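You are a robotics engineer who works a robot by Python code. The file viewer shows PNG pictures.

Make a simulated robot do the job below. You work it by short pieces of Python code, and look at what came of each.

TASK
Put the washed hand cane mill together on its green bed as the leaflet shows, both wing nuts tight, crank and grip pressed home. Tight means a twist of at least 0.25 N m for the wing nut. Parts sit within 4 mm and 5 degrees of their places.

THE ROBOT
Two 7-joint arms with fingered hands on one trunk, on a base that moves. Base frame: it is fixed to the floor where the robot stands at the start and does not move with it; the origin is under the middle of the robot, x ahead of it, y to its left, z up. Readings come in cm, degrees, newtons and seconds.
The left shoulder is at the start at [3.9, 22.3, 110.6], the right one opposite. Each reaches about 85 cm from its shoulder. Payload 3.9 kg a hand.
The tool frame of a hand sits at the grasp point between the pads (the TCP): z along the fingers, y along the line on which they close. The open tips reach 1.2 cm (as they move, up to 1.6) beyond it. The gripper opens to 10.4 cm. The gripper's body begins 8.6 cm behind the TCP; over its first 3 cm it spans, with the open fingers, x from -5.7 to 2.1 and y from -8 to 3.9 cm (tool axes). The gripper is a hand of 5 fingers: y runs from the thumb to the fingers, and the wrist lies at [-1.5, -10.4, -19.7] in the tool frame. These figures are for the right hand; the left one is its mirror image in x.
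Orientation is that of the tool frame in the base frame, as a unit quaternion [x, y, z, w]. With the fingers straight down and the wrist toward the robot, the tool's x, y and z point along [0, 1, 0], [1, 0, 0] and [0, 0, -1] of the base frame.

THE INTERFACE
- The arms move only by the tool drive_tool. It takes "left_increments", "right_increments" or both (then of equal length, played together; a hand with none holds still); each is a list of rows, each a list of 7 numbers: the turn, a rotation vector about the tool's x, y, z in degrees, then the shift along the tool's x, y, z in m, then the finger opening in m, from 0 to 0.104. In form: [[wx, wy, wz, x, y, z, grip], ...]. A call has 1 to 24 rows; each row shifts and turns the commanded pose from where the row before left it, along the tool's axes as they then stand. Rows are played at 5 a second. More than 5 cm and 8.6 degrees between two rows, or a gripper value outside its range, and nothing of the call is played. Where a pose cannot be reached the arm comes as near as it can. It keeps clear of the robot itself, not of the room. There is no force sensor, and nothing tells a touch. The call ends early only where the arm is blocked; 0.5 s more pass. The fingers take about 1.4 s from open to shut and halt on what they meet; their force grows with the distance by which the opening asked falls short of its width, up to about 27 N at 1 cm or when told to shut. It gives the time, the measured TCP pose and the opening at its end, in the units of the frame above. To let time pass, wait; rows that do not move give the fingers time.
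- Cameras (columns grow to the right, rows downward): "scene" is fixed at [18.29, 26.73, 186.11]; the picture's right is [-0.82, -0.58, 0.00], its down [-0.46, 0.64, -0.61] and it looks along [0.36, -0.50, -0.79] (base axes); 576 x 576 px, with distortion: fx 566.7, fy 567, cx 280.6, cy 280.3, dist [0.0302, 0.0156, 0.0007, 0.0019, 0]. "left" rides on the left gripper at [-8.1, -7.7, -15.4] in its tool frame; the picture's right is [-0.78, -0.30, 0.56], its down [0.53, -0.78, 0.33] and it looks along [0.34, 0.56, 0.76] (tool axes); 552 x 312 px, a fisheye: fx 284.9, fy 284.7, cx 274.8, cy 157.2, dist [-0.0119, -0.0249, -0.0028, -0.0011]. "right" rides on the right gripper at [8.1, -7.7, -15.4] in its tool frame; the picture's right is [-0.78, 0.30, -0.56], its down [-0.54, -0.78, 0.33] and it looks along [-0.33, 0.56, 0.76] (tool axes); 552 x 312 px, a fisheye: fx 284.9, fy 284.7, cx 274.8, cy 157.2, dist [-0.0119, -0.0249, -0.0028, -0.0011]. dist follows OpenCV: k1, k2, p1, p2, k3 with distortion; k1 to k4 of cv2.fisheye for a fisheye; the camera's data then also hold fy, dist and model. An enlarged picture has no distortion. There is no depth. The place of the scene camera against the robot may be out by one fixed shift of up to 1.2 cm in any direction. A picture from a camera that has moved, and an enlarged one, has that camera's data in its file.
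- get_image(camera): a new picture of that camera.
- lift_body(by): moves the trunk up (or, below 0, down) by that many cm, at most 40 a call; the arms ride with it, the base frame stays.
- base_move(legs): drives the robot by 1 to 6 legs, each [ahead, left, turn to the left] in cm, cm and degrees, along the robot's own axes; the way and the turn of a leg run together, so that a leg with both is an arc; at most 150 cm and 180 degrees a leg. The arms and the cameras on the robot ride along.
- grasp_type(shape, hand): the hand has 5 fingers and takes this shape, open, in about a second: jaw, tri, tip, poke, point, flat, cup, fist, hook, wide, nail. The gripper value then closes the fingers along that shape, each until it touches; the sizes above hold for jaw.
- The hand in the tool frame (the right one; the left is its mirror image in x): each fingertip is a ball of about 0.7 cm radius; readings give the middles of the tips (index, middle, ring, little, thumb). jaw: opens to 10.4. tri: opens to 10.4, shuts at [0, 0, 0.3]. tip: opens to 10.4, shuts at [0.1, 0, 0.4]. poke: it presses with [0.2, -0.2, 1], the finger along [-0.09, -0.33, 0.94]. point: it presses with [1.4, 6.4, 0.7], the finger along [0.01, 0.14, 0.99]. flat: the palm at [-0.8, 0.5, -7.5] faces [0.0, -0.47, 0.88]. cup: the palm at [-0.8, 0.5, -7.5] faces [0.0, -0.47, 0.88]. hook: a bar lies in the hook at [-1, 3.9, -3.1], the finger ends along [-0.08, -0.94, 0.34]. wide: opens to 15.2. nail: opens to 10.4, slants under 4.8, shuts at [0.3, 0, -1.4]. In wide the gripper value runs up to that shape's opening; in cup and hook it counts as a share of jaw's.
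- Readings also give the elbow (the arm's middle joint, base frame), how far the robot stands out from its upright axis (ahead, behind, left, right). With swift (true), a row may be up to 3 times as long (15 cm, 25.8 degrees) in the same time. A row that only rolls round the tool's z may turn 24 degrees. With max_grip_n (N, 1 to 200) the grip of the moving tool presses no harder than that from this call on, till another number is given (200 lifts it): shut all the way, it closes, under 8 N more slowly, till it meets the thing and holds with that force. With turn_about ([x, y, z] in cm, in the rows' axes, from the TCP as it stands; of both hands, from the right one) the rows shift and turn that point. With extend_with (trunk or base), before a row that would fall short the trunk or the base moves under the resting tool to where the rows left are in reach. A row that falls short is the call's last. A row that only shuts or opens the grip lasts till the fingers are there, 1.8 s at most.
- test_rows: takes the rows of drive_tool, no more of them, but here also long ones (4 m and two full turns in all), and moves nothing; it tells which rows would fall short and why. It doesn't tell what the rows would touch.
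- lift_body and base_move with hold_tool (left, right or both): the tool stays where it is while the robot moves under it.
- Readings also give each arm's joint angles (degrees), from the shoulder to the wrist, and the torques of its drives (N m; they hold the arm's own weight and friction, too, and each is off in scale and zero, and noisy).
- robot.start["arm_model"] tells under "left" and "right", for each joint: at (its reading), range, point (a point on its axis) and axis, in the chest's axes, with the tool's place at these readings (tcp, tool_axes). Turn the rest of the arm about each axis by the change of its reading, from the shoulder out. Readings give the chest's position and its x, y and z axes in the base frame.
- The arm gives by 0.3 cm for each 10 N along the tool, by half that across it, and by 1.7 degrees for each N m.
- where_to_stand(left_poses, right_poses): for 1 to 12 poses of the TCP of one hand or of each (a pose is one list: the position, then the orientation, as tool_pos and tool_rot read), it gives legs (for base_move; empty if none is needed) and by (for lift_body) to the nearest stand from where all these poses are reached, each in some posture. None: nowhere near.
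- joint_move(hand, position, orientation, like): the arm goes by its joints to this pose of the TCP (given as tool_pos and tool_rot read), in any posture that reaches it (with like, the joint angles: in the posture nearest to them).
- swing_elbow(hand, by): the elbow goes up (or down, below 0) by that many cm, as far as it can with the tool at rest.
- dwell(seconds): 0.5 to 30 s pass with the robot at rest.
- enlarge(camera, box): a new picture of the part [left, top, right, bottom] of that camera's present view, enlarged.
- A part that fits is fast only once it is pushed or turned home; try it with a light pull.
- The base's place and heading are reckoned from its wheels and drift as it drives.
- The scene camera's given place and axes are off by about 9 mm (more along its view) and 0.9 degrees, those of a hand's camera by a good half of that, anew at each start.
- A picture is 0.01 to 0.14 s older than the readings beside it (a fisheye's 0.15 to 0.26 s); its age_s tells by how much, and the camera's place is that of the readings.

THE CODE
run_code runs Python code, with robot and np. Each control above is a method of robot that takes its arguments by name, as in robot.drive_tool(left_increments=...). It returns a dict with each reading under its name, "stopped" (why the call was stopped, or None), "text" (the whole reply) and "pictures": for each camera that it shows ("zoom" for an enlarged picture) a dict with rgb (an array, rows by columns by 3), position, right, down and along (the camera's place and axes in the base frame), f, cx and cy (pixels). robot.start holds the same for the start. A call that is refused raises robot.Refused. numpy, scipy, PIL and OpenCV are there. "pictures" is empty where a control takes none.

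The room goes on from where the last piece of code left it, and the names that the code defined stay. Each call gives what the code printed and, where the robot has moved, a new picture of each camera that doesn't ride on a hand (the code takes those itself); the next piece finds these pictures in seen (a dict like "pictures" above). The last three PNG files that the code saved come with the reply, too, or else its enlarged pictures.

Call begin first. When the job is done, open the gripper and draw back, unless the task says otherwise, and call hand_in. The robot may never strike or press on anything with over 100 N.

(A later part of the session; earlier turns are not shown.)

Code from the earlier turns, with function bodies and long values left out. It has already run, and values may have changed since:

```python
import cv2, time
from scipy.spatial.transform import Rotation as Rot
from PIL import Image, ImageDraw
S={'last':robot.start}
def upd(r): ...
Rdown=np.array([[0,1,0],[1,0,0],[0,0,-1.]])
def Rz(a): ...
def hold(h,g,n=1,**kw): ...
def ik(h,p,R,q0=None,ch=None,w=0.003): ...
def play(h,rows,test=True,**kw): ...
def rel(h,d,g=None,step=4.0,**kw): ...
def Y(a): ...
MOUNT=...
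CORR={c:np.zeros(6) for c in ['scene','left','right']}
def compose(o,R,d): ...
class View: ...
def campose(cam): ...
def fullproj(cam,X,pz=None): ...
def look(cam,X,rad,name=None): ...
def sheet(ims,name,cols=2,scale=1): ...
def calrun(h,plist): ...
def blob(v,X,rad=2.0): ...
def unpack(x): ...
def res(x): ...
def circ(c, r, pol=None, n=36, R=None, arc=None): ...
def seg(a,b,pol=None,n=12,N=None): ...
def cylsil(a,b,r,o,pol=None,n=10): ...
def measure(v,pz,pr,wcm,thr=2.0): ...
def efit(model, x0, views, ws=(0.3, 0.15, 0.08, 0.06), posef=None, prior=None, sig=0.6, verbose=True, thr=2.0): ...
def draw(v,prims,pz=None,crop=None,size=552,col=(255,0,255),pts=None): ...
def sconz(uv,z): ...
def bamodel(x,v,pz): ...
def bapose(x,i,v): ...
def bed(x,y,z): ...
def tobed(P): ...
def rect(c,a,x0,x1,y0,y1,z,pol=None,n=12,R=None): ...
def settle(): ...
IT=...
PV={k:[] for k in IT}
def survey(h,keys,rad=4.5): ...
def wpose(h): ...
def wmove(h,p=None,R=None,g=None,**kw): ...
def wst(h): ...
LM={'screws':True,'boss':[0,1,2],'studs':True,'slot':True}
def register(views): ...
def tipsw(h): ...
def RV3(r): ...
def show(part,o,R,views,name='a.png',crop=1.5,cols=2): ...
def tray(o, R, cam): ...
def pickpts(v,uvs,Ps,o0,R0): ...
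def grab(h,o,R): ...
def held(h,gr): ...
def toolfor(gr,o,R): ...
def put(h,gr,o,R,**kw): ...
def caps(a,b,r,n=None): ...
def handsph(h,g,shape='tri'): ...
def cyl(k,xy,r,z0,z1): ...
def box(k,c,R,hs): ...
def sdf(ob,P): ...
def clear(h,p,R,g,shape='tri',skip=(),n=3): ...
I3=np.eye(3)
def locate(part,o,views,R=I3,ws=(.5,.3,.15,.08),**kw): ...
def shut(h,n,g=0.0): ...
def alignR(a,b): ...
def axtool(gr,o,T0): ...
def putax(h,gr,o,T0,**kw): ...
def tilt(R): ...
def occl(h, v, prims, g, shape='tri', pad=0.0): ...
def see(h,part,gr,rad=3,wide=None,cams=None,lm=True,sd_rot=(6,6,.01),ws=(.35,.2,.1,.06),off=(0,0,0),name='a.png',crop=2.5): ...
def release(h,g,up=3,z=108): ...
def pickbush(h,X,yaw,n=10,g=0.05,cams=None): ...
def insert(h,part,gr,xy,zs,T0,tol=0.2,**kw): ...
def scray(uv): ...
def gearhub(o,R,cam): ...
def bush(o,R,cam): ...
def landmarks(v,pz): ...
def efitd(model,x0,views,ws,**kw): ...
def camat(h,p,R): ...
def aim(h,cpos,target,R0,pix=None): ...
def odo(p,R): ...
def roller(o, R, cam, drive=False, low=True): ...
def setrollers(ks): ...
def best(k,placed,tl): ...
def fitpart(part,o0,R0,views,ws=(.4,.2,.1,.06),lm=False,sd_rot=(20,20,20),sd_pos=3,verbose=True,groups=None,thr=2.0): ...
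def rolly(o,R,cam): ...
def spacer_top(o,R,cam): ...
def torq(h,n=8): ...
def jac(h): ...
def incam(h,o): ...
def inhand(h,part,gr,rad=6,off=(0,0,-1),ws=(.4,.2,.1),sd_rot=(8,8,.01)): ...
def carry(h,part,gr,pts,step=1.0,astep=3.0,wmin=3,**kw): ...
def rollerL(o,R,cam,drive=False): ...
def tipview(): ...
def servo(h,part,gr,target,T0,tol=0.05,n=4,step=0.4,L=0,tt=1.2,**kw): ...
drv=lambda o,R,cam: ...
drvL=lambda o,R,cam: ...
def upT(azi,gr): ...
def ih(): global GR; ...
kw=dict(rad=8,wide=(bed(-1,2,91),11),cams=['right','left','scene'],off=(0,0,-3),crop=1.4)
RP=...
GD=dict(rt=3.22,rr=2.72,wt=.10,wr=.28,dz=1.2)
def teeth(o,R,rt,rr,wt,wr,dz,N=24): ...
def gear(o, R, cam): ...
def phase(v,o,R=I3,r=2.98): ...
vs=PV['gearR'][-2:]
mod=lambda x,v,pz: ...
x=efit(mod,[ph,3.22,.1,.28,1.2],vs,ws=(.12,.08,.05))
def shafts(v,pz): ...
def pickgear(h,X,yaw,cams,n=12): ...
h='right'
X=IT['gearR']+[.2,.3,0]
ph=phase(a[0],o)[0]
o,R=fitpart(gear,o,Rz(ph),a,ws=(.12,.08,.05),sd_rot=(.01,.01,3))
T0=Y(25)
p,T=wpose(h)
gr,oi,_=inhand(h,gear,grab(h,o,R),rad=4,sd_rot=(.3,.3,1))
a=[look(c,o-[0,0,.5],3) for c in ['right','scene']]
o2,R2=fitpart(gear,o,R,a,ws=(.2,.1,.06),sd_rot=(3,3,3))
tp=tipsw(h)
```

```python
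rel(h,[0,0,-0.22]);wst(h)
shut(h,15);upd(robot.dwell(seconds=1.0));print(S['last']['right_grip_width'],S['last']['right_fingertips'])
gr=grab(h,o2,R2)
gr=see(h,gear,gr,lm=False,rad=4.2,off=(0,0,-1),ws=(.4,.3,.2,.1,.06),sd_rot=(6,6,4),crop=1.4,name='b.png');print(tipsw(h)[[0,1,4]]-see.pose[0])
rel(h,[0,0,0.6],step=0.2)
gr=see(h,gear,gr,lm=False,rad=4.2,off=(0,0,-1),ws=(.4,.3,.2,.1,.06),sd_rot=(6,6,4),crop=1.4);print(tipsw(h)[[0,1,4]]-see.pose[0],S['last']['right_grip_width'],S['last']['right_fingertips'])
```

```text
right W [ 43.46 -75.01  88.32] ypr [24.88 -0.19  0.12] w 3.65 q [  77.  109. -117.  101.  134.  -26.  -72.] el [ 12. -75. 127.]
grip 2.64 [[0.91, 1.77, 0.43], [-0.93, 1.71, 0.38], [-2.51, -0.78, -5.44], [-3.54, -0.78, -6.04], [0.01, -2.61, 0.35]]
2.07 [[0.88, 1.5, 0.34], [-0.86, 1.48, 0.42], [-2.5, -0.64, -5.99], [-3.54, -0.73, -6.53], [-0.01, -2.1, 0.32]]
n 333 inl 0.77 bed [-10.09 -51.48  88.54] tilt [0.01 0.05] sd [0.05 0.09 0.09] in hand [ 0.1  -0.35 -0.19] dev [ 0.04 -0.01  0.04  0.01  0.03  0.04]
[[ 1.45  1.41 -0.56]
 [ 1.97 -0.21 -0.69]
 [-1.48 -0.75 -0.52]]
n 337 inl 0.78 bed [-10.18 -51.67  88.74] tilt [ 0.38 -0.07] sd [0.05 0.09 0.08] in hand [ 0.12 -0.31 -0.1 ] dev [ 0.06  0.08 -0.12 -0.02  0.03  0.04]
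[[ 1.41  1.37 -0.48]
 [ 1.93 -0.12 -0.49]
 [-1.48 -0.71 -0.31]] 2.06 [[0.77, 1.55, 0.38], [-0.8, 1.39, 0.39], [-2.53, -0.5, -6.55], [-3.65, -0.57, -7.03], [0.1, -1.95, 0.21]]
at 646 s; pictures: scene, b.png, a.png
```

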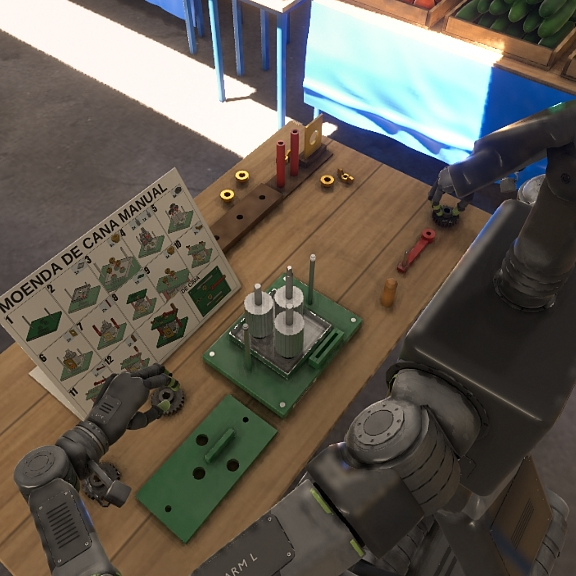

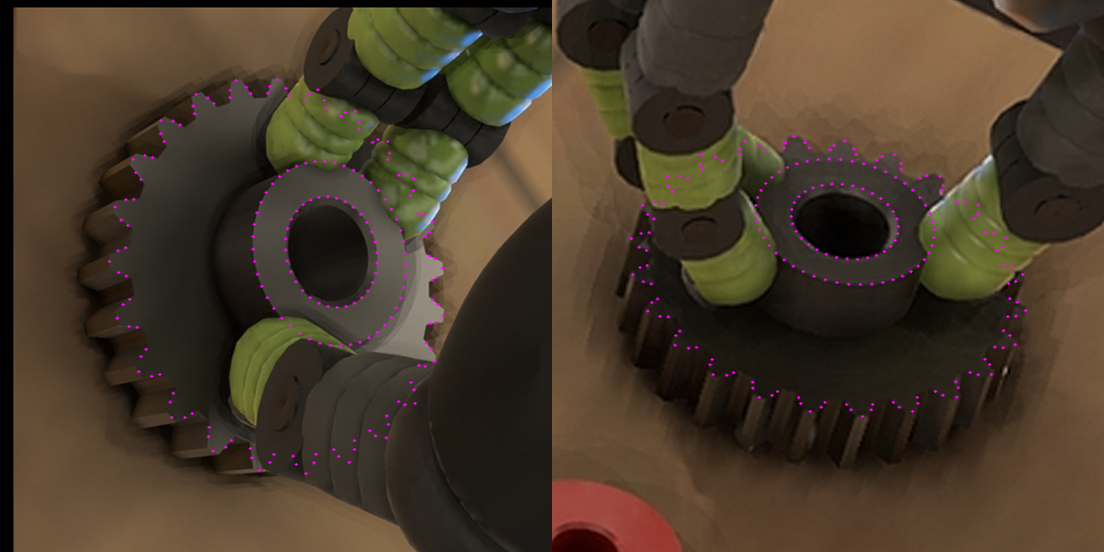

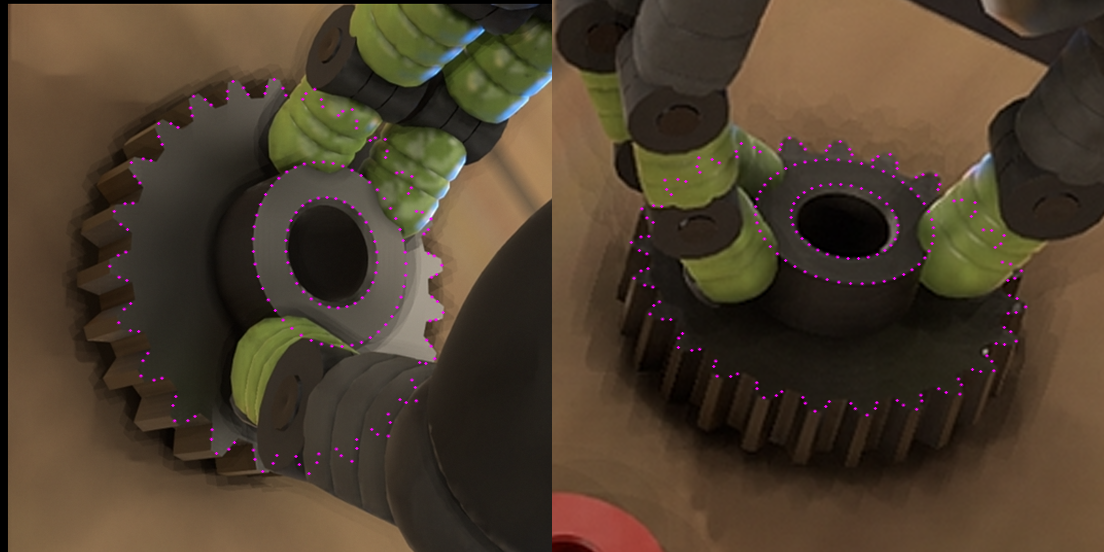

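```python
ikw=dict(rad=4,sd_rot=(6,6,4),ws=(.3,.15,.08))
gr,oi,_=inhand(h,gear,gr,**ikw)
rel(h,[0,0,0.8],step=0.3);gr,oi,_=inhand(h,gear,gr,**ikw)
play(h,[[0,0,0,0,0.01,-0.005,0.0],[0,0,0,0.01,0,0.005,0.0],[0,0,0,0,-0.01,-0.005,0.0],[0,0,0,-0.01,0,0.005,0.0]]*3)
gr,oi,_=inhand(h,gear,gr,**ikw);print(S['last']['right_fingertips'])
GR=see(h,gear,gr,lm=False,rad=4.2,off=(0,0,-1),ws=(.3,.2,.1,.06),sd_rot=(6,6,4),crop=1.4)
```

```text
t 646.9 w 2.06 inl 0.68 in hand [ 0.04 -0.28 -0.42] axis [ 0.28 -0.04]
  t 648.5 w 2.06 inl 0.70 in hand [ 0.04 -0.28 -0.41] axis [ 0.25 -0.06]
  t 652.0 w 2.06 inl 0.69 in hand [ 0.04 -0.28 -0.41] axis [ 0.24 -0.06]
[[0.77, 1.55, 0.38], [-0.8, 1.39, 0.39], [-2.53, -0.5, -6.55], [-3.65, -0.57, -7.03], [0.1, -1.95, 0.21]]
n 335 inl 0.77 bed [-10.18 -51.65  89.41] tilt [ 0.42 -0.05] sd [0.05 0.09 0.08] in hand [-0.08 -0.22  0.08] dev [ 0.06  0.07 -0.08  0.01  0.05  0.02]
at 653 s; pictures: scene, a.png
```

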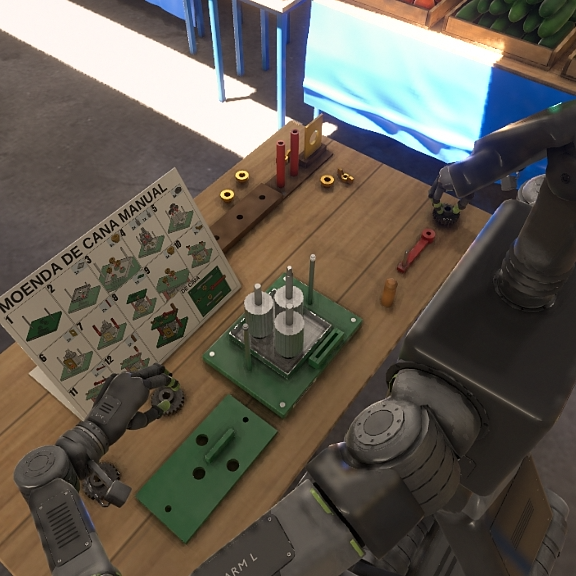

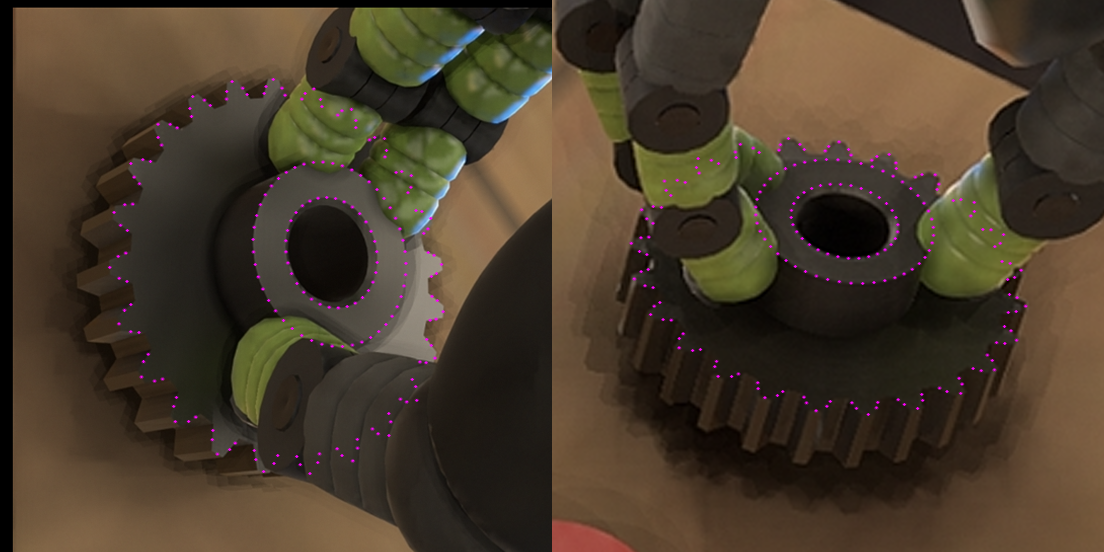

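```python
K=2;T1=Y(2)
pts=[([48,-73,93],Y(25)),([58,-60,93],Y(15)),([62,-46,96],Y(10)),([62,-42,111],Y(10)),([*RP[K][:2],111],T1)]
GR=carry(h,gear,GR,pts,step=1.2,wmin=1.5,**ikw);wst(h)
LM['slot']=True;LM['screws']=True
kw=dict(rad=4.5,wide=(bed(-1,1,99),9),cams=['right','left','scene'],off=(0,0,-1.5),crop=1.5,sd_rot=(6,6,4),ws=(.3,.2,.1,.06))
GR=see(h,gear,GR,**kw)
sheet([draw(v,landmarks(v,v.pose())) for v in see.views[1:]],'b.png',4,0.8)
```

```text
t 653.2 w 2.05 inl 0.72 in hand [ 0.04 -0.27 -0.41] axis [0.35 0.  ]
  t 655.6 w 2.04 inl 0.76 in hand [ 0.04 -0.27 -0.42] axis [0.34 0.06]
  t 660.2 w 1.96 inl 0.69 in hand [-0.01 -0.31 -0.39] axis [ 0.91 -0.15]
  t 663.8 w 1.93 inl 0.71 in hand [ 0.09 -0.33 -0.38] axis [1.11 0.07]
  t 667.6 w 1.93 inl 0.31 in hand [ 0.45 -0.98 -1.52] axis [-0.86  1.9 ]
Traceback (most recent call last):
  File "code91", line 4, in <module>
    GR=carry(h,gear,GR,pts,step=1.2,wmin=1.5,**ikw);wst(h)
  File "code68", line 16, in carry
    Image.fromarray(draw(inhand.v,part(*inhand.pose,inhand.v.pose()[0]))).save('a.png');raise RuntimeError('slip')
                                                                                        ^^^^^^^^^^^^^^^^^^^^^^^^^^
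RuntimeError: slip
at 668 s; pictures: scene, a.png
```

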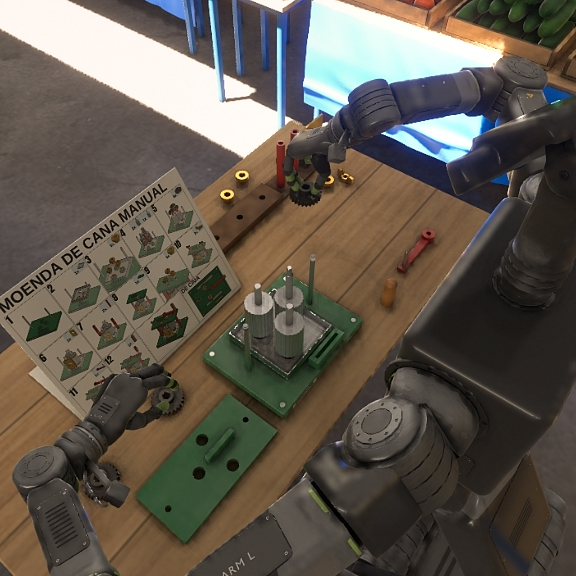

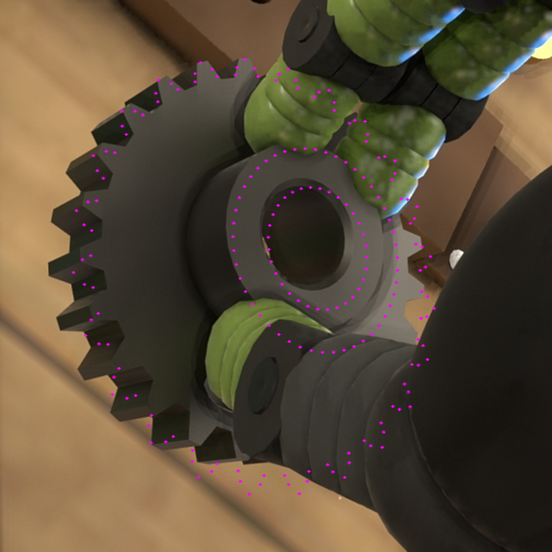

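```python
CG={}
def setcg(h,v,o,R):
    oc,Rc=v.pose();CG[h]=(Rc.T@(o-oc),Rc.T@R)
def fromcg(h,v):
    oc,Rc=v.pose();return oc+Rc@CG[h][0],Rc@CG[h][1]
def inhand(h,part,gr,rad=6,off=(0,0,-1),ws=(.4,.2,.1),sd_rot=(8,8,.01),coarse=None,usecg=True):
    settle();o,R=held(h,gr);v=look(h,o+off,rad)
    if usecg and h in CG: o,R=fromcg(h,v)
    if coarse is not None:
        o=o+efit(lambda x,vv,pz:coarse(o+x,R,pz[0]),np.zeros(3),[v],(.5,.3,.15),prior=lambda x:x/.2,verbose=False)
    x=efit(lambda x,vv,pz:part(o+x[:3],RV3(x[3:])@R,pz[0]),np.zeros(6),[v],ws,prior=lambda x:x/np.r_[1,1,1,sd_rot],verbose=False)
    o2,R2=o+x[:3],RV3(x[3:])@R;oc,Rc=v.pose();Rm=MOUNT[h][1]
    oi=MOUNT[h][0]+Rm@(Rc.T@(o2-oc));ai=np.degrees(Rm@Rc.T@R2[:,2])[:2];setcg(h,v,o2,R2)
    print('  t',S['last']['time_s'],'w',S['last'][h+'_grip_width'],'inl %.2f'%efit.inl,'in hand',oi,'axis',ai);inhand.v=v;inhand.pose=(o2,R2)
    return grab(h,o2,R2),oi,efit.inl
def see(h,part,gr,rad=3,wide=None,cams=None,lm=True,sd_rot=(6,6,.01),ws=(.35,.2,.1,.06),off=(0,0,0),name='a.png',crop=2.5,coarse=None,usecg=True,rads={}):
    settle();o,R=held(h,gr);cams=cams or [h,'scene'];vs=[look(c,o+off,rads.get(c,rad)) for c in cams];a=list(vs)
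    if wide is not None:
        for c in cams:
            if c!='scene':
                w=look(c,wide[0],wide[1]);w.lmonly=True;a.append(w)
    if lm:   # cameras first, on the landmarks alone
        for c in cams:
            if c=='scene': continue
            vv=[v for v in a if v.cam==c]
            d=efit(lambda x,v,pz:landmarks(v,pz),np.zeros(6),vv,(.35,.2,.1),lambda x,i,v:v.pose(x),lambda x:x/np.array([.12,.12,.12,.1,.1,.1]),verbose=False)
            for v in vv: v.d=d.copy()
    if usecg and h in CG and cams[0]==h: o,R=fromcg(h,vs[0])
    if coarse is not None: o,R=fitpart(coarse,o,R,a,ws=(.35,.2,.1),lm=lm,sd_rot=(.01,.01,.01),verbose=False)
    o,R=fitpart(part,o,R,a,ws=ws,lm=lm,sd_rot=sd_rot,verbose=False);g2=grab(h,o,R)
    if cams[0]==h: setcg(h,vs[0],o,R)
    print('n',efit.n,'inl %.2f'%efit.inl,'bed',tobed(o)[0],'tilt',tilt(R),'yaw %.1f'%np.degrees(np.arctan2(R[1,0],R[0,0])),'in hand',g2[0],'dev',a[0].d)
    sheet([draw(v,part(o,R,v.pose()[0]),crop=crop) for v in vs],name,3);see.views=a;see.pose=(o,R)
    return g2
def fitpart(part,o0,R0,views,ws=(.4,.2,.1,.06),lm=False,sd_rot=(20,20,20),sd_pos=3,verbose=True,groups=None,thr=2.0):
    cams=sorted(set((v.cam,v.t) for v in views));gi=[cams.index((v.cam,v.t)) for v in views]
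    sg=np.array([[.12,.12,.12,.1,.1,.1] if c!='scene' else [.04,.04,.04,.015,.015,.015] for c,_ in cams])
    pf=lambda x,i,v:v.pose(x[6+6*gi[i]:12+6*gi[i]])
    def mod(x,v,pz):
        pr=part(o0+x[:3],RV3(x[3:6])@R0,pz[0]) if not getattr(v,'lmonly',False) else []
        return pr+(landmarks(v,pz) if lm else [])
    pri=lambda x:np.r_[x[:3]/sd_pos,x[3:6]/np.array(sd_rot),(x[6:].reshape(-1,6)/sg).ravel()]
    x0=np.r_[np.zeros(6),np.ravel([views[gi.index(k)].d for k in range(len(cams))])]
    x=efit(mod,x0,views,ws,pf,pri,verbose=verbose,thr=thr)
    for i,v in enumerate(views): v.d=x[6+6*gi[i]:12+6*gi[i]].copy()
    o,R=o0+x[:3],RV3(x[3:6])@R0
    if verbose: print(' part',o,'ypr',Rot.from_matrix(R).as_euler('ZYX',degrees=True),'sd',efit.sd[:6])
    return o,R
def gearhub(o,R,cam): return [circ(o,1.4,None,48,R),circ(o,0.84,None,32,R)]
setcg(h,see.views[0],*see.pose)
ikw=dict(rad=4,sd_rot=(6,6,4),ws=(.15,.1,.06))
GR=carry(h,gear,GR,[([*RP[K][:2],111],T1)],step=1.2,wmin=1.5,**ikw);wst(h)
LM['slot']=True;LM['screws']=True
kw=dict(rad=4.5,wide=(bed(-1,1,99),9),cams=['right','left','scene'],off=(0,0,-1.5),crop=1.5,sd_rot=(6,6,4),ws=(.15,.1,.06),coarse=gearhub)
GR=see(h,gear,GR,**kw)
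sheet([draw(v,landmarks(v,v.pose())) for v in see.views[1:]],'b.png',4,0.8)
```

```text
Traceback (most recent call last):
  File "code92", line 51, in <module>
    setcg(h,see.views[0],*see.pose)
            ^^^^^^^^^
AttributeError: 'function' object has no attribute 'views'
at 668 s; pictures: none, as the robot has not moved
```

```python
ikw=dict(rad=4,sd_rot=(6,6,4),ws=(.15,.1,.06))
GR,oi,_=inhand(h,gear,GR,coarse=gearhub,usecg=False,**ikw)
Image.fromarray(draw(inhand.v,gear(*inhand.pose,0))).save('c.png')
assert efit.inl>0.55
GR=carry(h,gear,GR,[([*RP[K][:2],111],T1)],step=1.2,wmin=1.5,**ikw);wst(h)
LM['slot']=True;LM['screws']=True
kw=dict(rad=4.5,wide=(bed(-1,1,99),9),cams=['right','left','scene'],off=(0,0,-1.5),crop=1.5,sd_rot=(6,6,4),ws=(.15,.1,.06),coarse=gearhub)
GR=see(h,gear,GR,**kw)
sheet([draw(v,landmarks(v,v.pose())) for v in see.views[1:]],'b.png',4,0.8)
```

```text
t 668.2 w 1.93 inl 0.77 in hand [ 0.07 -0.32 -0.38] axis [1.2  0.16]
  t 668.8 w 1.93 inl 0.74 in hand [ 0.07 -0.32 -0.36] axis [1.17 0.16]
  t 673.4 w 1.93 inl 0.79 in hand [ 0.07 -0.32 -0.36] axis [1.17 0.3 ]
right W [ 54.86 -26.61 110.87] ypr [ 1.91 -0.74  0.72] w 1.93 q [  91.   29.  -81.  135.   59. -102.   98.] el [ 51. -58. 127.]
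n 1490 inl 0.78 bed [ -0.15  -2.87 110.89] tilt [-0.12  0.17] yaw -13.6 in hand [ 0.04 -0.3  -0.03] dev [ 0.02  0.09  0.1   0.12  0.08 -0.03]
at 674 s; pictures: scene, c.png, a.png, b.png
```

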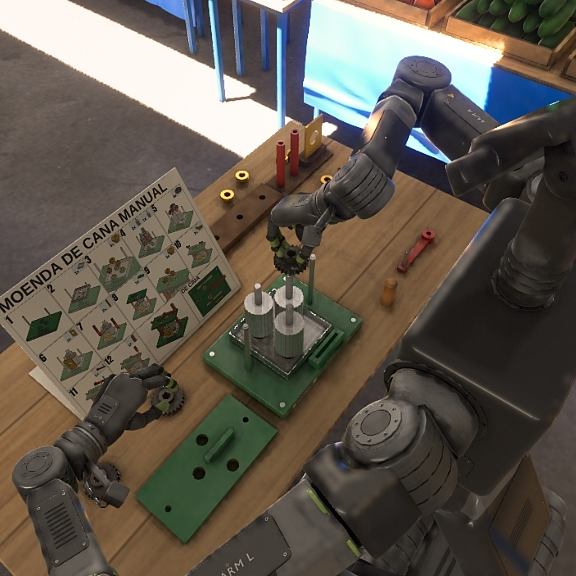

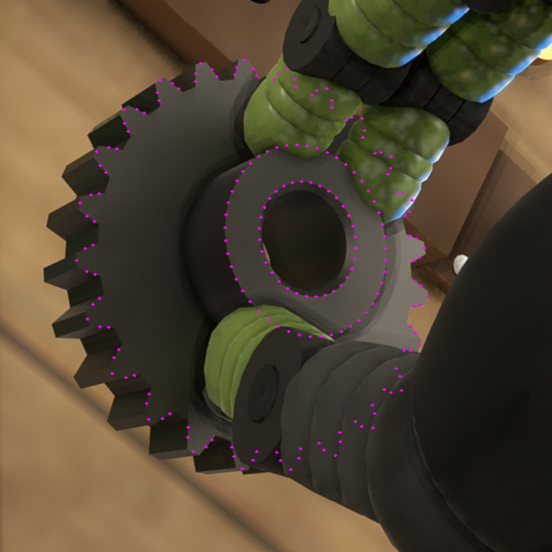

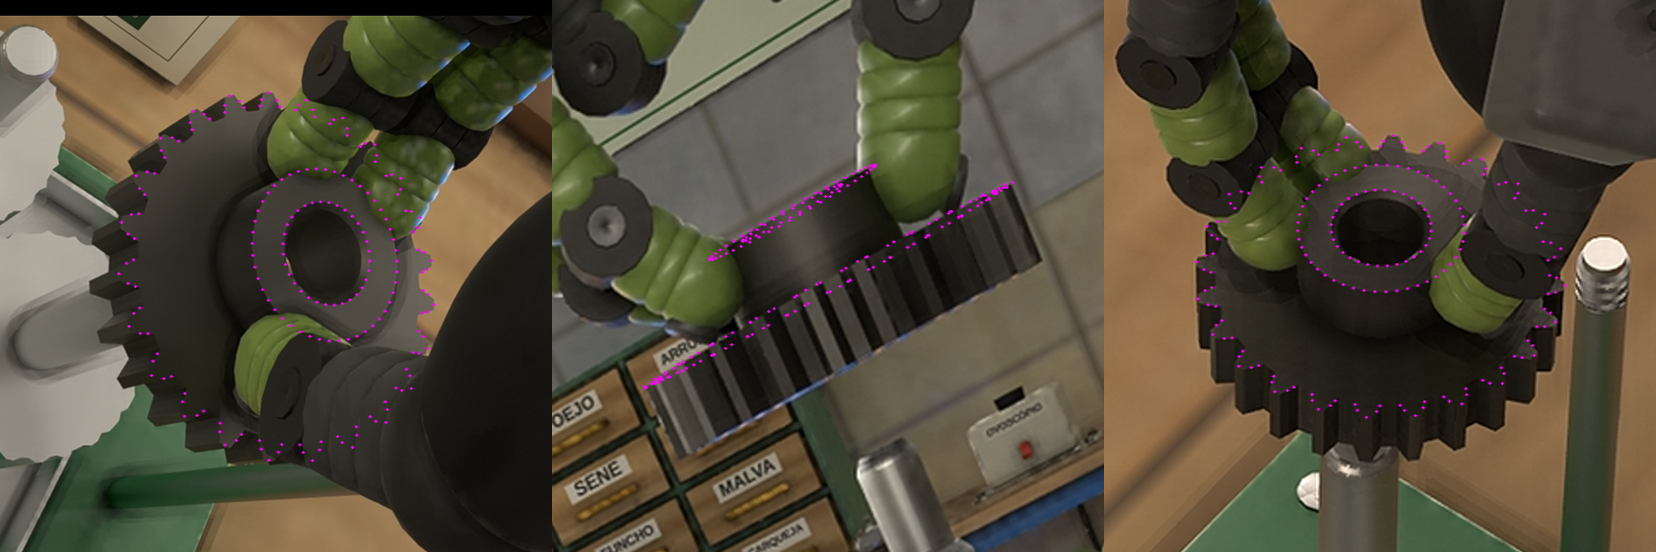

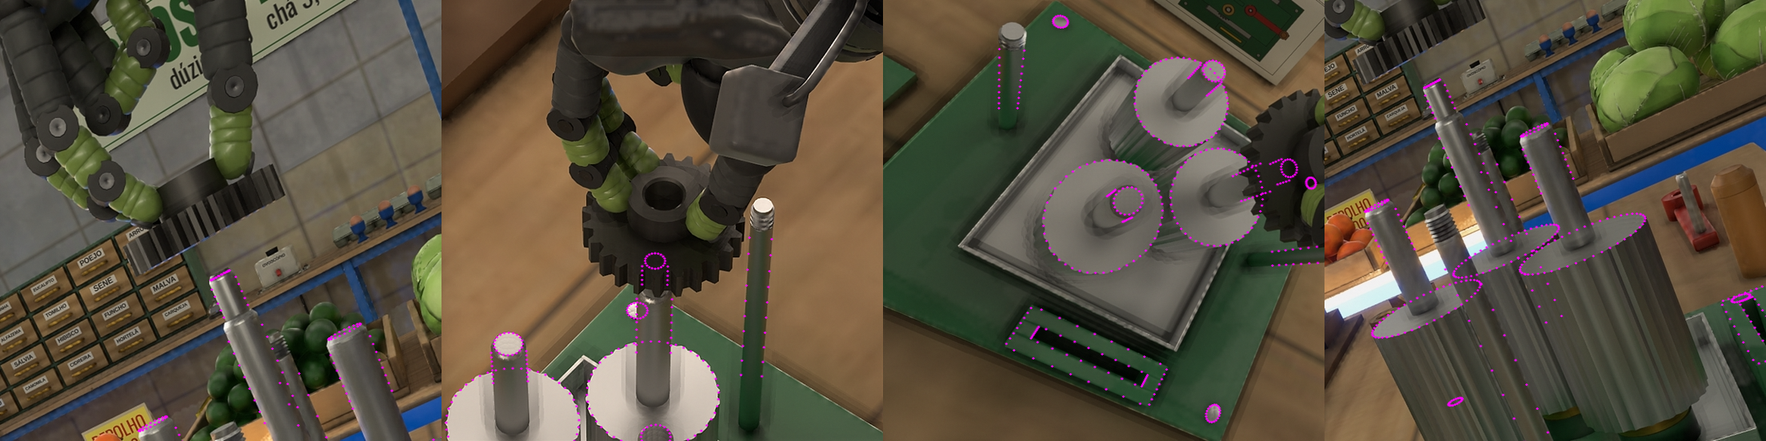

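```python
def nudge(h,o,R,target,gain=0.7,dyaw=0,step=0.3,tg=0.6,L=0):
    # relative move of the held part: o,R measured; control point L below the origin
    p,T=wpose(h);c=o-L*R[:,2];d=np.array(target,float)-[0,0,L]-c;d[:2]*=gain
    A=Rz(dyaw)@Rot.from_rotvec(tg*Rot.from_matrix(alignR(R[:,2],np.array([0,0,1.]))).as_rotvec()).as_matrix()
    return wmove(h,c+d+A@(p-c),A@T,step=step,astep=2)
def yawof(R): return np.degrees(np.arctan2(R[1,0],R[0,0]))
def wrap(a,m): return (a+m/2)%m-m/2
def align(h,part,gr,target,tol=0.05,n=5,L=0,yaw=None,per=360,ytol=0.7,tt=1.0,ztol=0.2,**kw):
    for i in range(n):
        o,R=see.pose;e=(o-L*R[:,2]-target)[:2];ey=0 if yaw is None else wrap(yaw-yawof(R),per)
        if np.linalg.norm(e)<tol and np.abs(tilt(R)).max()<tt and abs(o[2]-target[2])<ztol and abs(ey)<ytol: break
        nudge(h,o,R,target,gain=0.9 if np.linalg.norm(e)>0.25 else 0.65,dyaw=ey*(1 if abs(ey)>2 else .7),L=L,tg=0.9 if np.abs(tilt(R)).max()>2 else .6);gr=see(h,part,gr,**kw)
    o,R=see.pose;print('   err',(o-L*R[:,2]-target)[:2]);return gr
def lower(h,part,gr,xy,zs,L=0,tol=0.22,yaw=None,per=360,maxtilt=3,**kw):
    for z in zs:
        o,R=see.pose;ey=0 if yaw is None else wrap(yaw-yawof(R),per)
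        nudge(h,o,R,np.r_[xy[:2],z],gain=0.5,dyaw=.5*ey,L=L,tg=.4,step=0.25);gr=see(h,part,gr,**kw)
        if see.pose[0][2]>z+tol or np.abs(tilt(see.pose[1])).max()>maxtilt: print('BLOCKED?');return gr,False
    return gr,True
GR=align(h,gear,GR,np.r_[RP[K][:2],109.9],tol=0.08,L=2.4,**kw)
GR,ok=lower(h,gear,GR,RP[K],[108.1],L=2.4,**kw)
if ok:
    GR=align(h,gear,GR,np.r_[RP[K][:2],108.0],tol=0.06,L=2.4,n=3,**kw)
    GR,ok=lower(h,gear,GR,RP[K],[107.1,106,104.5,103,101.7,100.72],L=1.2,**kw)
```

```text
n 1595 inl 0.77 bed [  0.07  -2.5  109.99] tilt [-0.08  0.52] yaw -13.6 in hand [ 0.07 -0.2  -0.04] dev [ 0.06  0.19  0.11  0.11  0.17 -0.01]
n 1559 inl 0.76 bed [  0.08  -2.57 109.88] tilt [0.23 0.17] yaw -13.5 in hand [ 0.12 -0.19  0.11] dev [ 0.01  0.17  0.14  0.02  0.07 -0.03]
   err [0.07 0.  ]
n 1623 inl 0.77 bed [ -0.07  -2.52 108.1 ] tilt [ 0.25 -0.42] yaw -13.4 in hand [-0.   -0.16 -0.  ] dev [ 0.08  0.12  0.04  0.13  0.11 -0.1 ]
n 1607 inl 0.78 bed [  0.03  -2.5  108.04] tilt [-0.   -0.93] yaw -15.2 in hand [ 0.09 -0.27  0.05] dev [ 0.04  0.05  0.12  0.06  0.15 -0.09]
n 1644 inl 0.75 bed [  0.04  -2.66 107.98] tilt [-0.42  0.58] yaw -15.5 in hand [ 0.12 -0.17  0.04] dev [ 0.14  0.17  0.11  0.07  0.08 -0.05]
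n 1634 inl 0.78 bed [  0.02  -2.56 108.03] tilt [-0.17  0.18] yaw -13.6 in hand [-0.   -0.28  0.12] dev [0.01 0.23 0.06 0.08 0.06 0.  ]
   err [0.03 0.01]
n 1646 inl 0.76 bed [ -0.08  -2.55 107.14] tilt [ 0.22 -0.39] yaw -13.5 in hand [ 0.02 -0.12  0.05] dev [-0.09  0.14  0.2   0.03  0.12 -0.08]
n 1705 inl 0.72 bed [  0.06  -2.59 105.88] tilt [ 0.19 -0.75] yaw -13.4 in hand [-0.02 -0.28  0.04] dev [ 0.2   0.15  0.12  0.1  -0.02 -0.05]
n 1666 inl 0.71 bed [ -0.01  -2.6  104.55] tilt [ 0.14 -0.18] yaw -13.2 in hand [ 0.05 -0.15  0.04] dev [ 0.01  0.18  0.23  0.08  0.01 -0.04]
n 1684 inl 0.72 bed [  0.05  -2.61 103.  ] tilt [0.57 0.03] yaw -11.3 in hand [ 0.12 -0.19  0.06] dev [0.03 0.14 0.21 0.06 0.13 0.01]
n 1677 inl 0.69 bed [ -0.06  -2.58 101.69] tilt [0.78 0.05] yaw -11.9 in hand [-0.03 -0.15  0.19] dev [ 0.09  0.09  0.19  0.11  0.02 -0.1 ]
n 1598 inl 0.71 bed [ -0.1   -2.45 100.73] tilt [0.   0.28] yaw -12.8 in hand [-0.01 -0.19  0.08] dev [-0.08  0.03  0.07  0.01  0.16 -0.06]
at 696 s; pictures: scene, a.png
```

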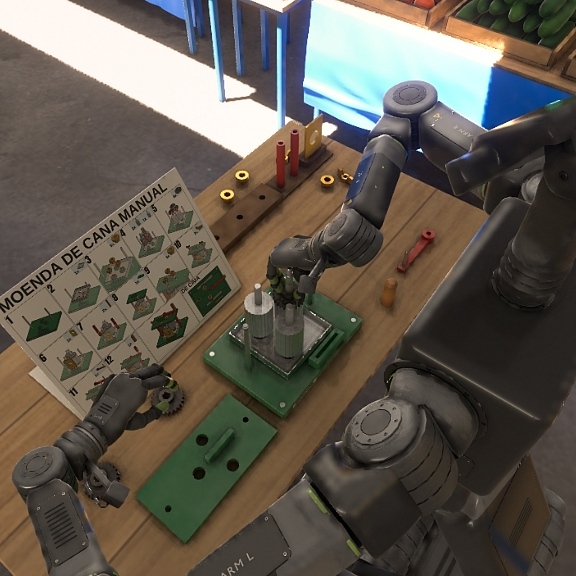

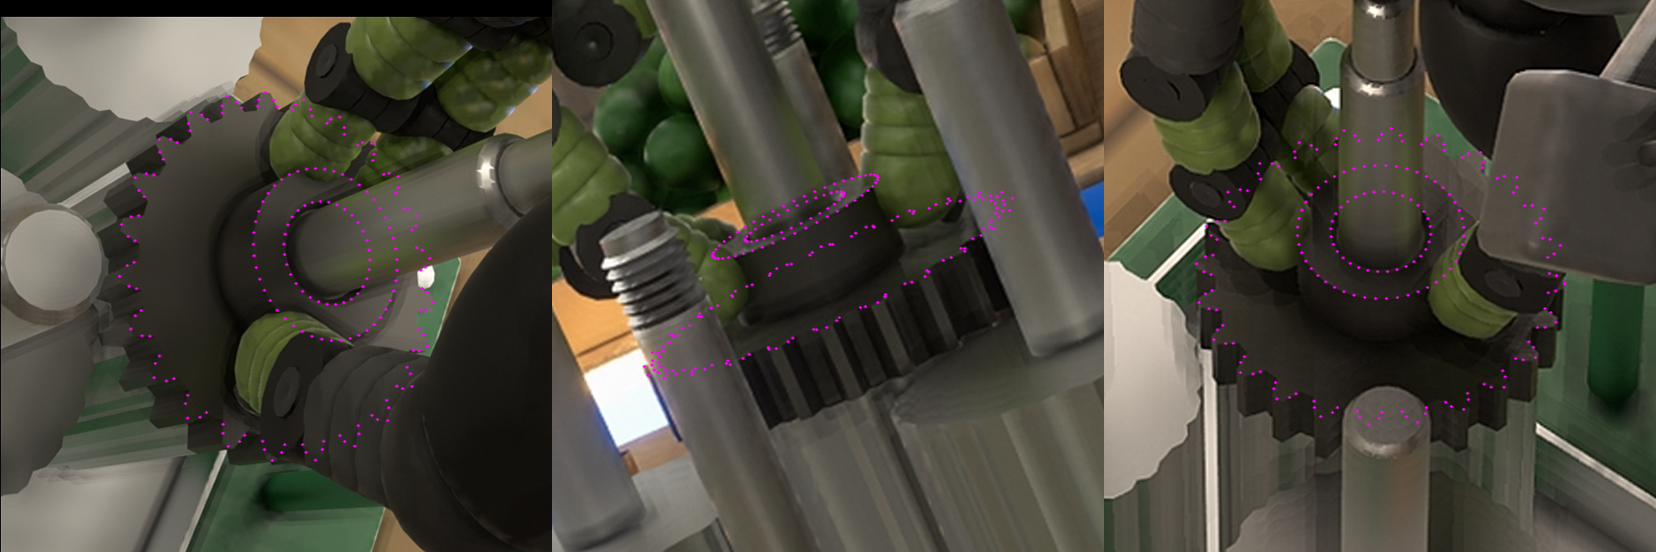

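```python
hold(h,0.026);hold(h,0.038,2);CG.pop(h)
rel(h,[0,0,2],step=0.6);rel(h,[0,0,8],step=1.2)
wmove(h,[61,-40,112],Y(20))
OBSR=aim('right',[52,-54,118],bed(0,0,100),Y(80));print(OBSR[0],Rot.from_matrix(OBSR[1]@Rdown.T).as_euler('ZYX',degrees=True),clear('right',*OBSR,2),ik('right',*odo(*OBSR)))
wmove(h,*OBSR,0.02);wst(h)
def remeasure(gears,cams=['right','left','scene'],name='a.png'):
    settle();a=[look(c,bed(0,0,101),9) for c in cams];ww=[look(c,bed(-2,0,93),13) for c in cams if c!='scene']
    sv=dict(LM);LM['shafts']=[];LM['rtops']=[]
    for w in ww: w.lmonly=True
    for k in range(3):
        top=8.75 if k==2 else 5.28
        f=lambda o,R,cam:cylsil(o+R[:,2]*2.6,o+R[:,2]*(6.6 if k==2 else 4.9),.7,cam,None,12)+[circ(o+R[:,2]*top,.39 if k==2 else .57,None,20,R)]+cylsil(o-R[:,2]*.5,o-R[:,2]*7.5,2.76,cam,None,8)
        o,R=fitpart(f,RP[k],I3,a+ww,ws=(.3,.2,.1,.06),lm=True,sd_rot=(1,1,.01),verbose=False);print('roller',k,tobed(o)[0],tilt(R));RP[k]=o
    ims=[]
    for k in gears:
        vs=[look(c,RP[k]+[0,0,1.5],4) for c in cams]
        for v in vs: v.d=[u.d for u in a if u.cam==v.cam][0].copy()
        o=RP[k]+[0,0,2.4];R=Rz(GP[k][1]) if k in GP else Rz(phase(vs[0],o)[0])
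        o,R=fitpart(gear,o,R,vs+ww,ws=(.15,.1,.06),lm=True,sd_rot=(1,1,4),verbose=False);GP[k]=(o,yawof(R));print('gear',k,tobed(o)[0],tilt(R),'yaw',yawof(R),[round(phase(v,o,I3)[0],1) for v in vs])
        ims+=[draw(v,gear(o,R,0),crop=1.3) for v in vs]
    LM.update(sv)
    if ims: sheet(ims,name,len(cams))
GP={2:(None,-12.8)}
remeasure([2])
```

```text
[ 60.39 -40.98 106.95] [ 83.92 -25.62   4.15] [(7.2, 'stud1', (1.0, 2.0, 0.0)), (12.1, 'R2s', (1.0, 3.0, -1.0)), (12.5, 'G2', (1.0, 2.0, 0.0))] (array([ 48.83,  61.58, -45.98,  99.63, 128.2 , -67.14, -61.8 ]), np.float64(0.00792417473165402))
right W [ 60.37 -41.04 106.8 ] ypr [ 84.32 -26.2    4.02] w 1.89 q [ 69.  67. -73. 100. 141. -59. -71.] el [ 35. -74. 121.]
roller 0 [-3.67  2.17 98.3 ] [ 0.18 -0.42]
roller 1 [ 3.72  2.09 98.3 ] [-0.07  0.5 ]
roller 2 [-0.01 -2.48 98.43] [-0.26  0.08]
gear 2 [ -0.06  -2.42 100.68] [0.03 0.05] yaw -12.684252578442573 [np.float64(2.3), np.float64(2.6), np.float64(2.3)]
at 706 s; pictures: scene, a.png
```

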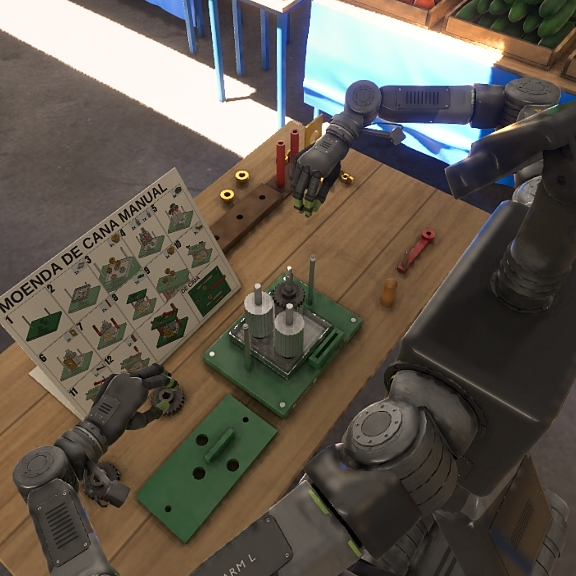

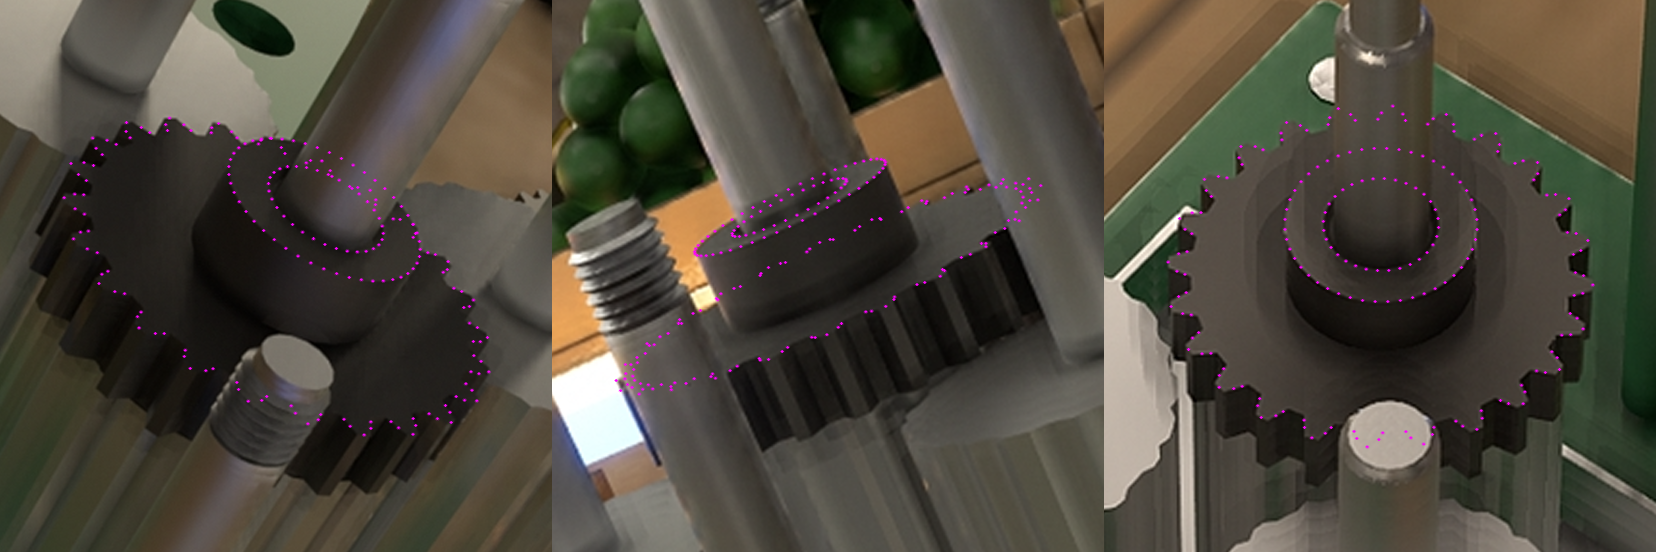

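```python
for k in RP: RP[k][2]=98.29
ikw=dict(rad=4,sd_rot=(6,6,4),ws=(.15,.1,.06))
def pickgear(h,X,yaw,cams,n=15):
    CG.pop(h,None);X=np.array(X,float);wmove(h,X+[0,0,4],Y(yaw),0.044);settle()
    a=[look(c,X-[0,0,1],4) for c in cams];o,R=locate(gearhub,X,a)
    ph=phase(a[0],o)[0];o,R=fitpart(gear,o,Rz(ph),a,ws=(.12,.08,.05),sd_rot=(.01,.01,3))
    assert efit.inl>0.6 and np.linalg.norm(o-X)<1
    wmove(h,[o[0],o[1],o[2]+1.4],Y(yaw),step=1.0)
    ik_=dict(rad=4,sd_rot=(.3,.3,1),ws=(.15,.1,.06),coarse=gearhub,usecg=False)
    gr,oi,_=inhand(h,gear,grab(h,o,R),**ik_);p,T=wpose(h)
    wmove(h,p+T@[oi[0],oi[1]+.05,0]*0.9+[0,0,X[2]+0.1-p[2]],g=0.036,step=0.5)
    gr,oi,_=inhand(h,gear,grab(h,o,R),**ik_);print('tips',tipsw(h)[[0,1,4],2]-inhand.pose[0][2])
    p,T=wpose(h);rel(h,T@[oi[0],oi[1]+.05,0]*0.6+[0,0,inhand.pose[0][2]-0.15-p[2]])
    gr,oi,_=inhand(h,gear,grab(h,o,R),**ik_);print('tips',tipsw(h)[[0,1,4],2]-inhand.pose[0][2])
    shut(h,n);upd(robot.dwell(seconds=1.5));print(S['last'][h+'_fingertips'])
    rel(h,[0,0,0.6],step=0.2);gr,oi,_=inhand(h,gear,gr,coarse=gearhub,**ikw)
    rel(h,[0,0,0.8],step=0.3);gr,oi,_=inhand(h,gear,gr,coarse=gearhub,**ikw);print(inhand.pose[0],S['last'][h+'_fingertips'])
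    Image.fromarray(draw(inhand.v,gear(*inhand.pose,0))).save('a.png')
    return gr
h='left'
wmove(h,[58,10,104],Y(-45));wmove(h,[62,18,98],Y(-25));wst(h)
GR=pickgear(h,IT['gearL1'],-25,['left'])
```

```text
left W [61.76 17.82 98.34] ypr [-25.19  -0.1   -0.06] w 2.04 q [ 61.  87. -74. 108.  87. -41.  -4.] el [ 25.  33. 125.]
fit n 76 inl 0.89 med px 0.12
 part [62.72 18.17 88.41] ypr [ 0.  0. -0.] sd [0.12 0.13 0.12 0.01 0.01 0.01]
fit n 182 inl 0.95 med px 0.12
 part [62.73 18.18 88.44] ypr [ 2.66  0.   -0.  ] sd [0.12 0.12 0.12 0.01 0.01 0.1 ]
  t 713.0 w 4.32 inl 0.93 in hand [0.15 0.01 1.55] axis [-0.15  0.06]
  t 714.6 w 3.59 inl 0.84 in hand [-0.    0.02  0.23] axis [ 0.07 -0.29]
tips [-0.02 -0.1   0.01]
  t 715.8 w 3.55 inl 0.85 in hand [-0.03 -0.08  0.17] axis [ 0.19 -0.21]
tips [-0.46 -0.35 -0.29]
grip 1.66 [[-0.94, 1.69, 0.54], [0.88, 1.32, 0.45], [2.54, -0.67, -5.56], [3.69, -0.77, -6.23], [0.07, -2.17, 0.42]]
[[-0.87, 1.53, 0.42], [1.01, 1.14, 0.35], [2.49, -0.57, -6.36], [3.59, -0.71, -6.92], [0.09, -2.0, 0.26]]
  t 719.9 w 1.45 inl 0.78 in hand [-0.14 -0.12  0.27] axis [ 0.05 -0.01]
  t 721.6 w 1.49 inl 0.77 in hand [-0.16 -0.08  0.27] axis [-1.05  1.06]
[62.68 18.02 89.24] [[-0.99, 1.57, 0.51], [0.93, 1.07, 0.28], [2.51, -0.44, -6.63], [3.75, -0.56, -7.15], [0.02, -1.9, 0.28]]
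at 722 s; pictures: scene, a.png
```

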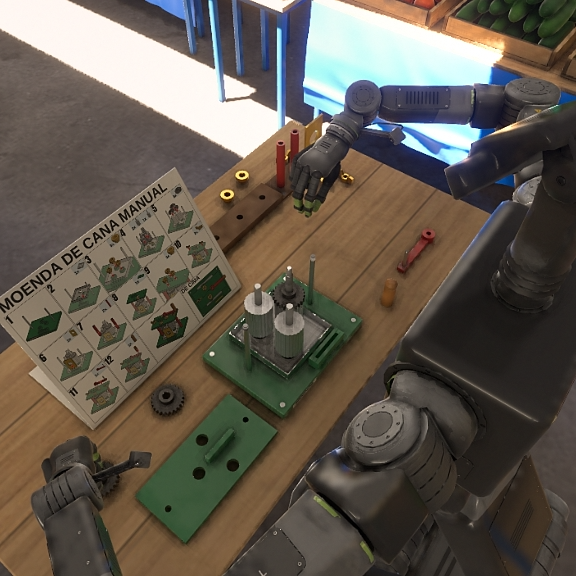

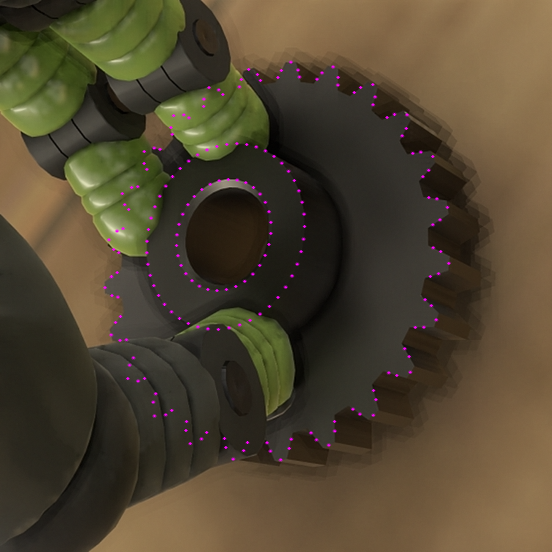

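```python
def inhand(h,part,gr,rad=6,off=(0,0,-1),ws=(.4,.2,.1),sd_rot=(8,8,.01),coarse=None,usecg=True):
    settle();o,R=held(h,gr);v=look(h,o+off,rad)
    if usecg and h in CG: o,R=fromcg(h,v)
    if coarse is not None:
        o=o+efit(lambda x,vv,pz:coarse(o+x,R,pz[0]),np.zeros(3),[v],(.5,.3,.15),prior=lambda x:x/.2,verbose=False)
    x=efit(lambda x,vv,pz:part(o+x[:3],RV3(x[3:])@R,pz[0]),np.zeros(6),[v],ws,prior=lambda x:x/np.r_[1,1,1,sd_rot],verbose=False)
    o2,R2=o+x[:3],RV3(x[3:])@R;oc,Rc=v.pose();tm,Rm=compose(*MOUNT[h],CORR[h])
    oi=tm+Rm@(Rc.T@(o2-oc));ai=np.degrees(Rm@Rc.T@R2[:,2])[:2];setcg(h,v,o2,R2)
    print('  t',S['last']['time_s'],'w',S['last'][h+'_grip_width'],'inl %.2f'%efit.inl,'in hand',oi,'axis',ai);inhand.v=v;inhand.pose=(o2,R2);inhand.Ri=Rm@Rc.T@R2
    return grab(h,o2,R2),oi,efit.inl
rel(h,[0,0,-1.0],step=0.25);hold(h,0.026);hold(h,0.038,2)
def regrip_gear(h,gr,n=15):
    ik_=dict(rad=4,sd_rot=(.3,.3,1),ws=(.15,.1,.06),coarse=gearhub)
    for i in range(4):
        gr,oi,_=inhand(h,gear,gr,**ik_);p,T=wpose(h);e=oi-[0,-.05,-.2]
        if np.linalg.norm(e[:2])<0.12 and (e[2]<0.06 or i>=2): break
        rel(h,T@(e*[.7,.7,.9]),step=0.3)
    shut(h,n);upd(robot.dwell(seconds=1.5));print(S['last'][h+'_fingertips'])
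    rel(h,[0,0,0.6],step=0.2);gr,oi,_=inhand(h,gear,gr,coarse=gearhub,**ikw)
    rel(h,[0,0,0.8],step=0.3);gr,oi,_=inhand(h,gear,gr,coarse=gearhub,**ikw);print(inhand.pose[0],S['last'][h+'_fingertips'])
    Image.fromarray(draw(inhand.v,gear(*inhand.pose,0))).save('a.png')
    return gr
GR=regrip_gear(h,GR)
```

```text
t 725.9 w 3.93 inl 0.72 in hand [-0.39 -0.16  0.01] axis [-0.14  0.53]
  t 727.3 w 3.89 inl 0.65 in hand [-0.15 -0.12 -0.  ] axis [0.28 0.39]
  t 728.4 w 3.9 inl 0.69 in hand [-0.13 -0.14 -0.06] axis [0.36 0.9 ]
  t 729.5 w 3.9 inl 0.69 in hand [-0.08 -0.11 -0.08] axis [0.19 1.11]
grip 3.44 [[-0.91, 2.44, 0.39], [0.84, 1.87, 0.33], [2.5, -0.63, -5.66], [3.65, -0.82, -6.2], [-0.01, -2.94, 0.35]]
[[-0.99, 2.61, 0.45], [0.99, 1.48, 0.2], [2.49, -0.5, -6.55], [3.73, -0.6, -7.1], [0.11, -2.65, 0.27]]
  t 733.6 w 2.89 inl 0.70 in hand [-0.05  0.01 -0.1 ] axis [-1.6   0.95]
  t 735.4 w 3.04 inl 0.84 in hand [-0.09  0.01 -0.01] axis [-5.76 -0.18]
[62.54 17.98 89.36] [[-0.94, 2.54, 0.56], [0.87, 1.5, 0.18], [2.45, -0.42, -6.55], [3.64, -0.49, -7.14], [0.11, -2.65, 0.27]]
at 735 s; pictures: scene, a.png
```

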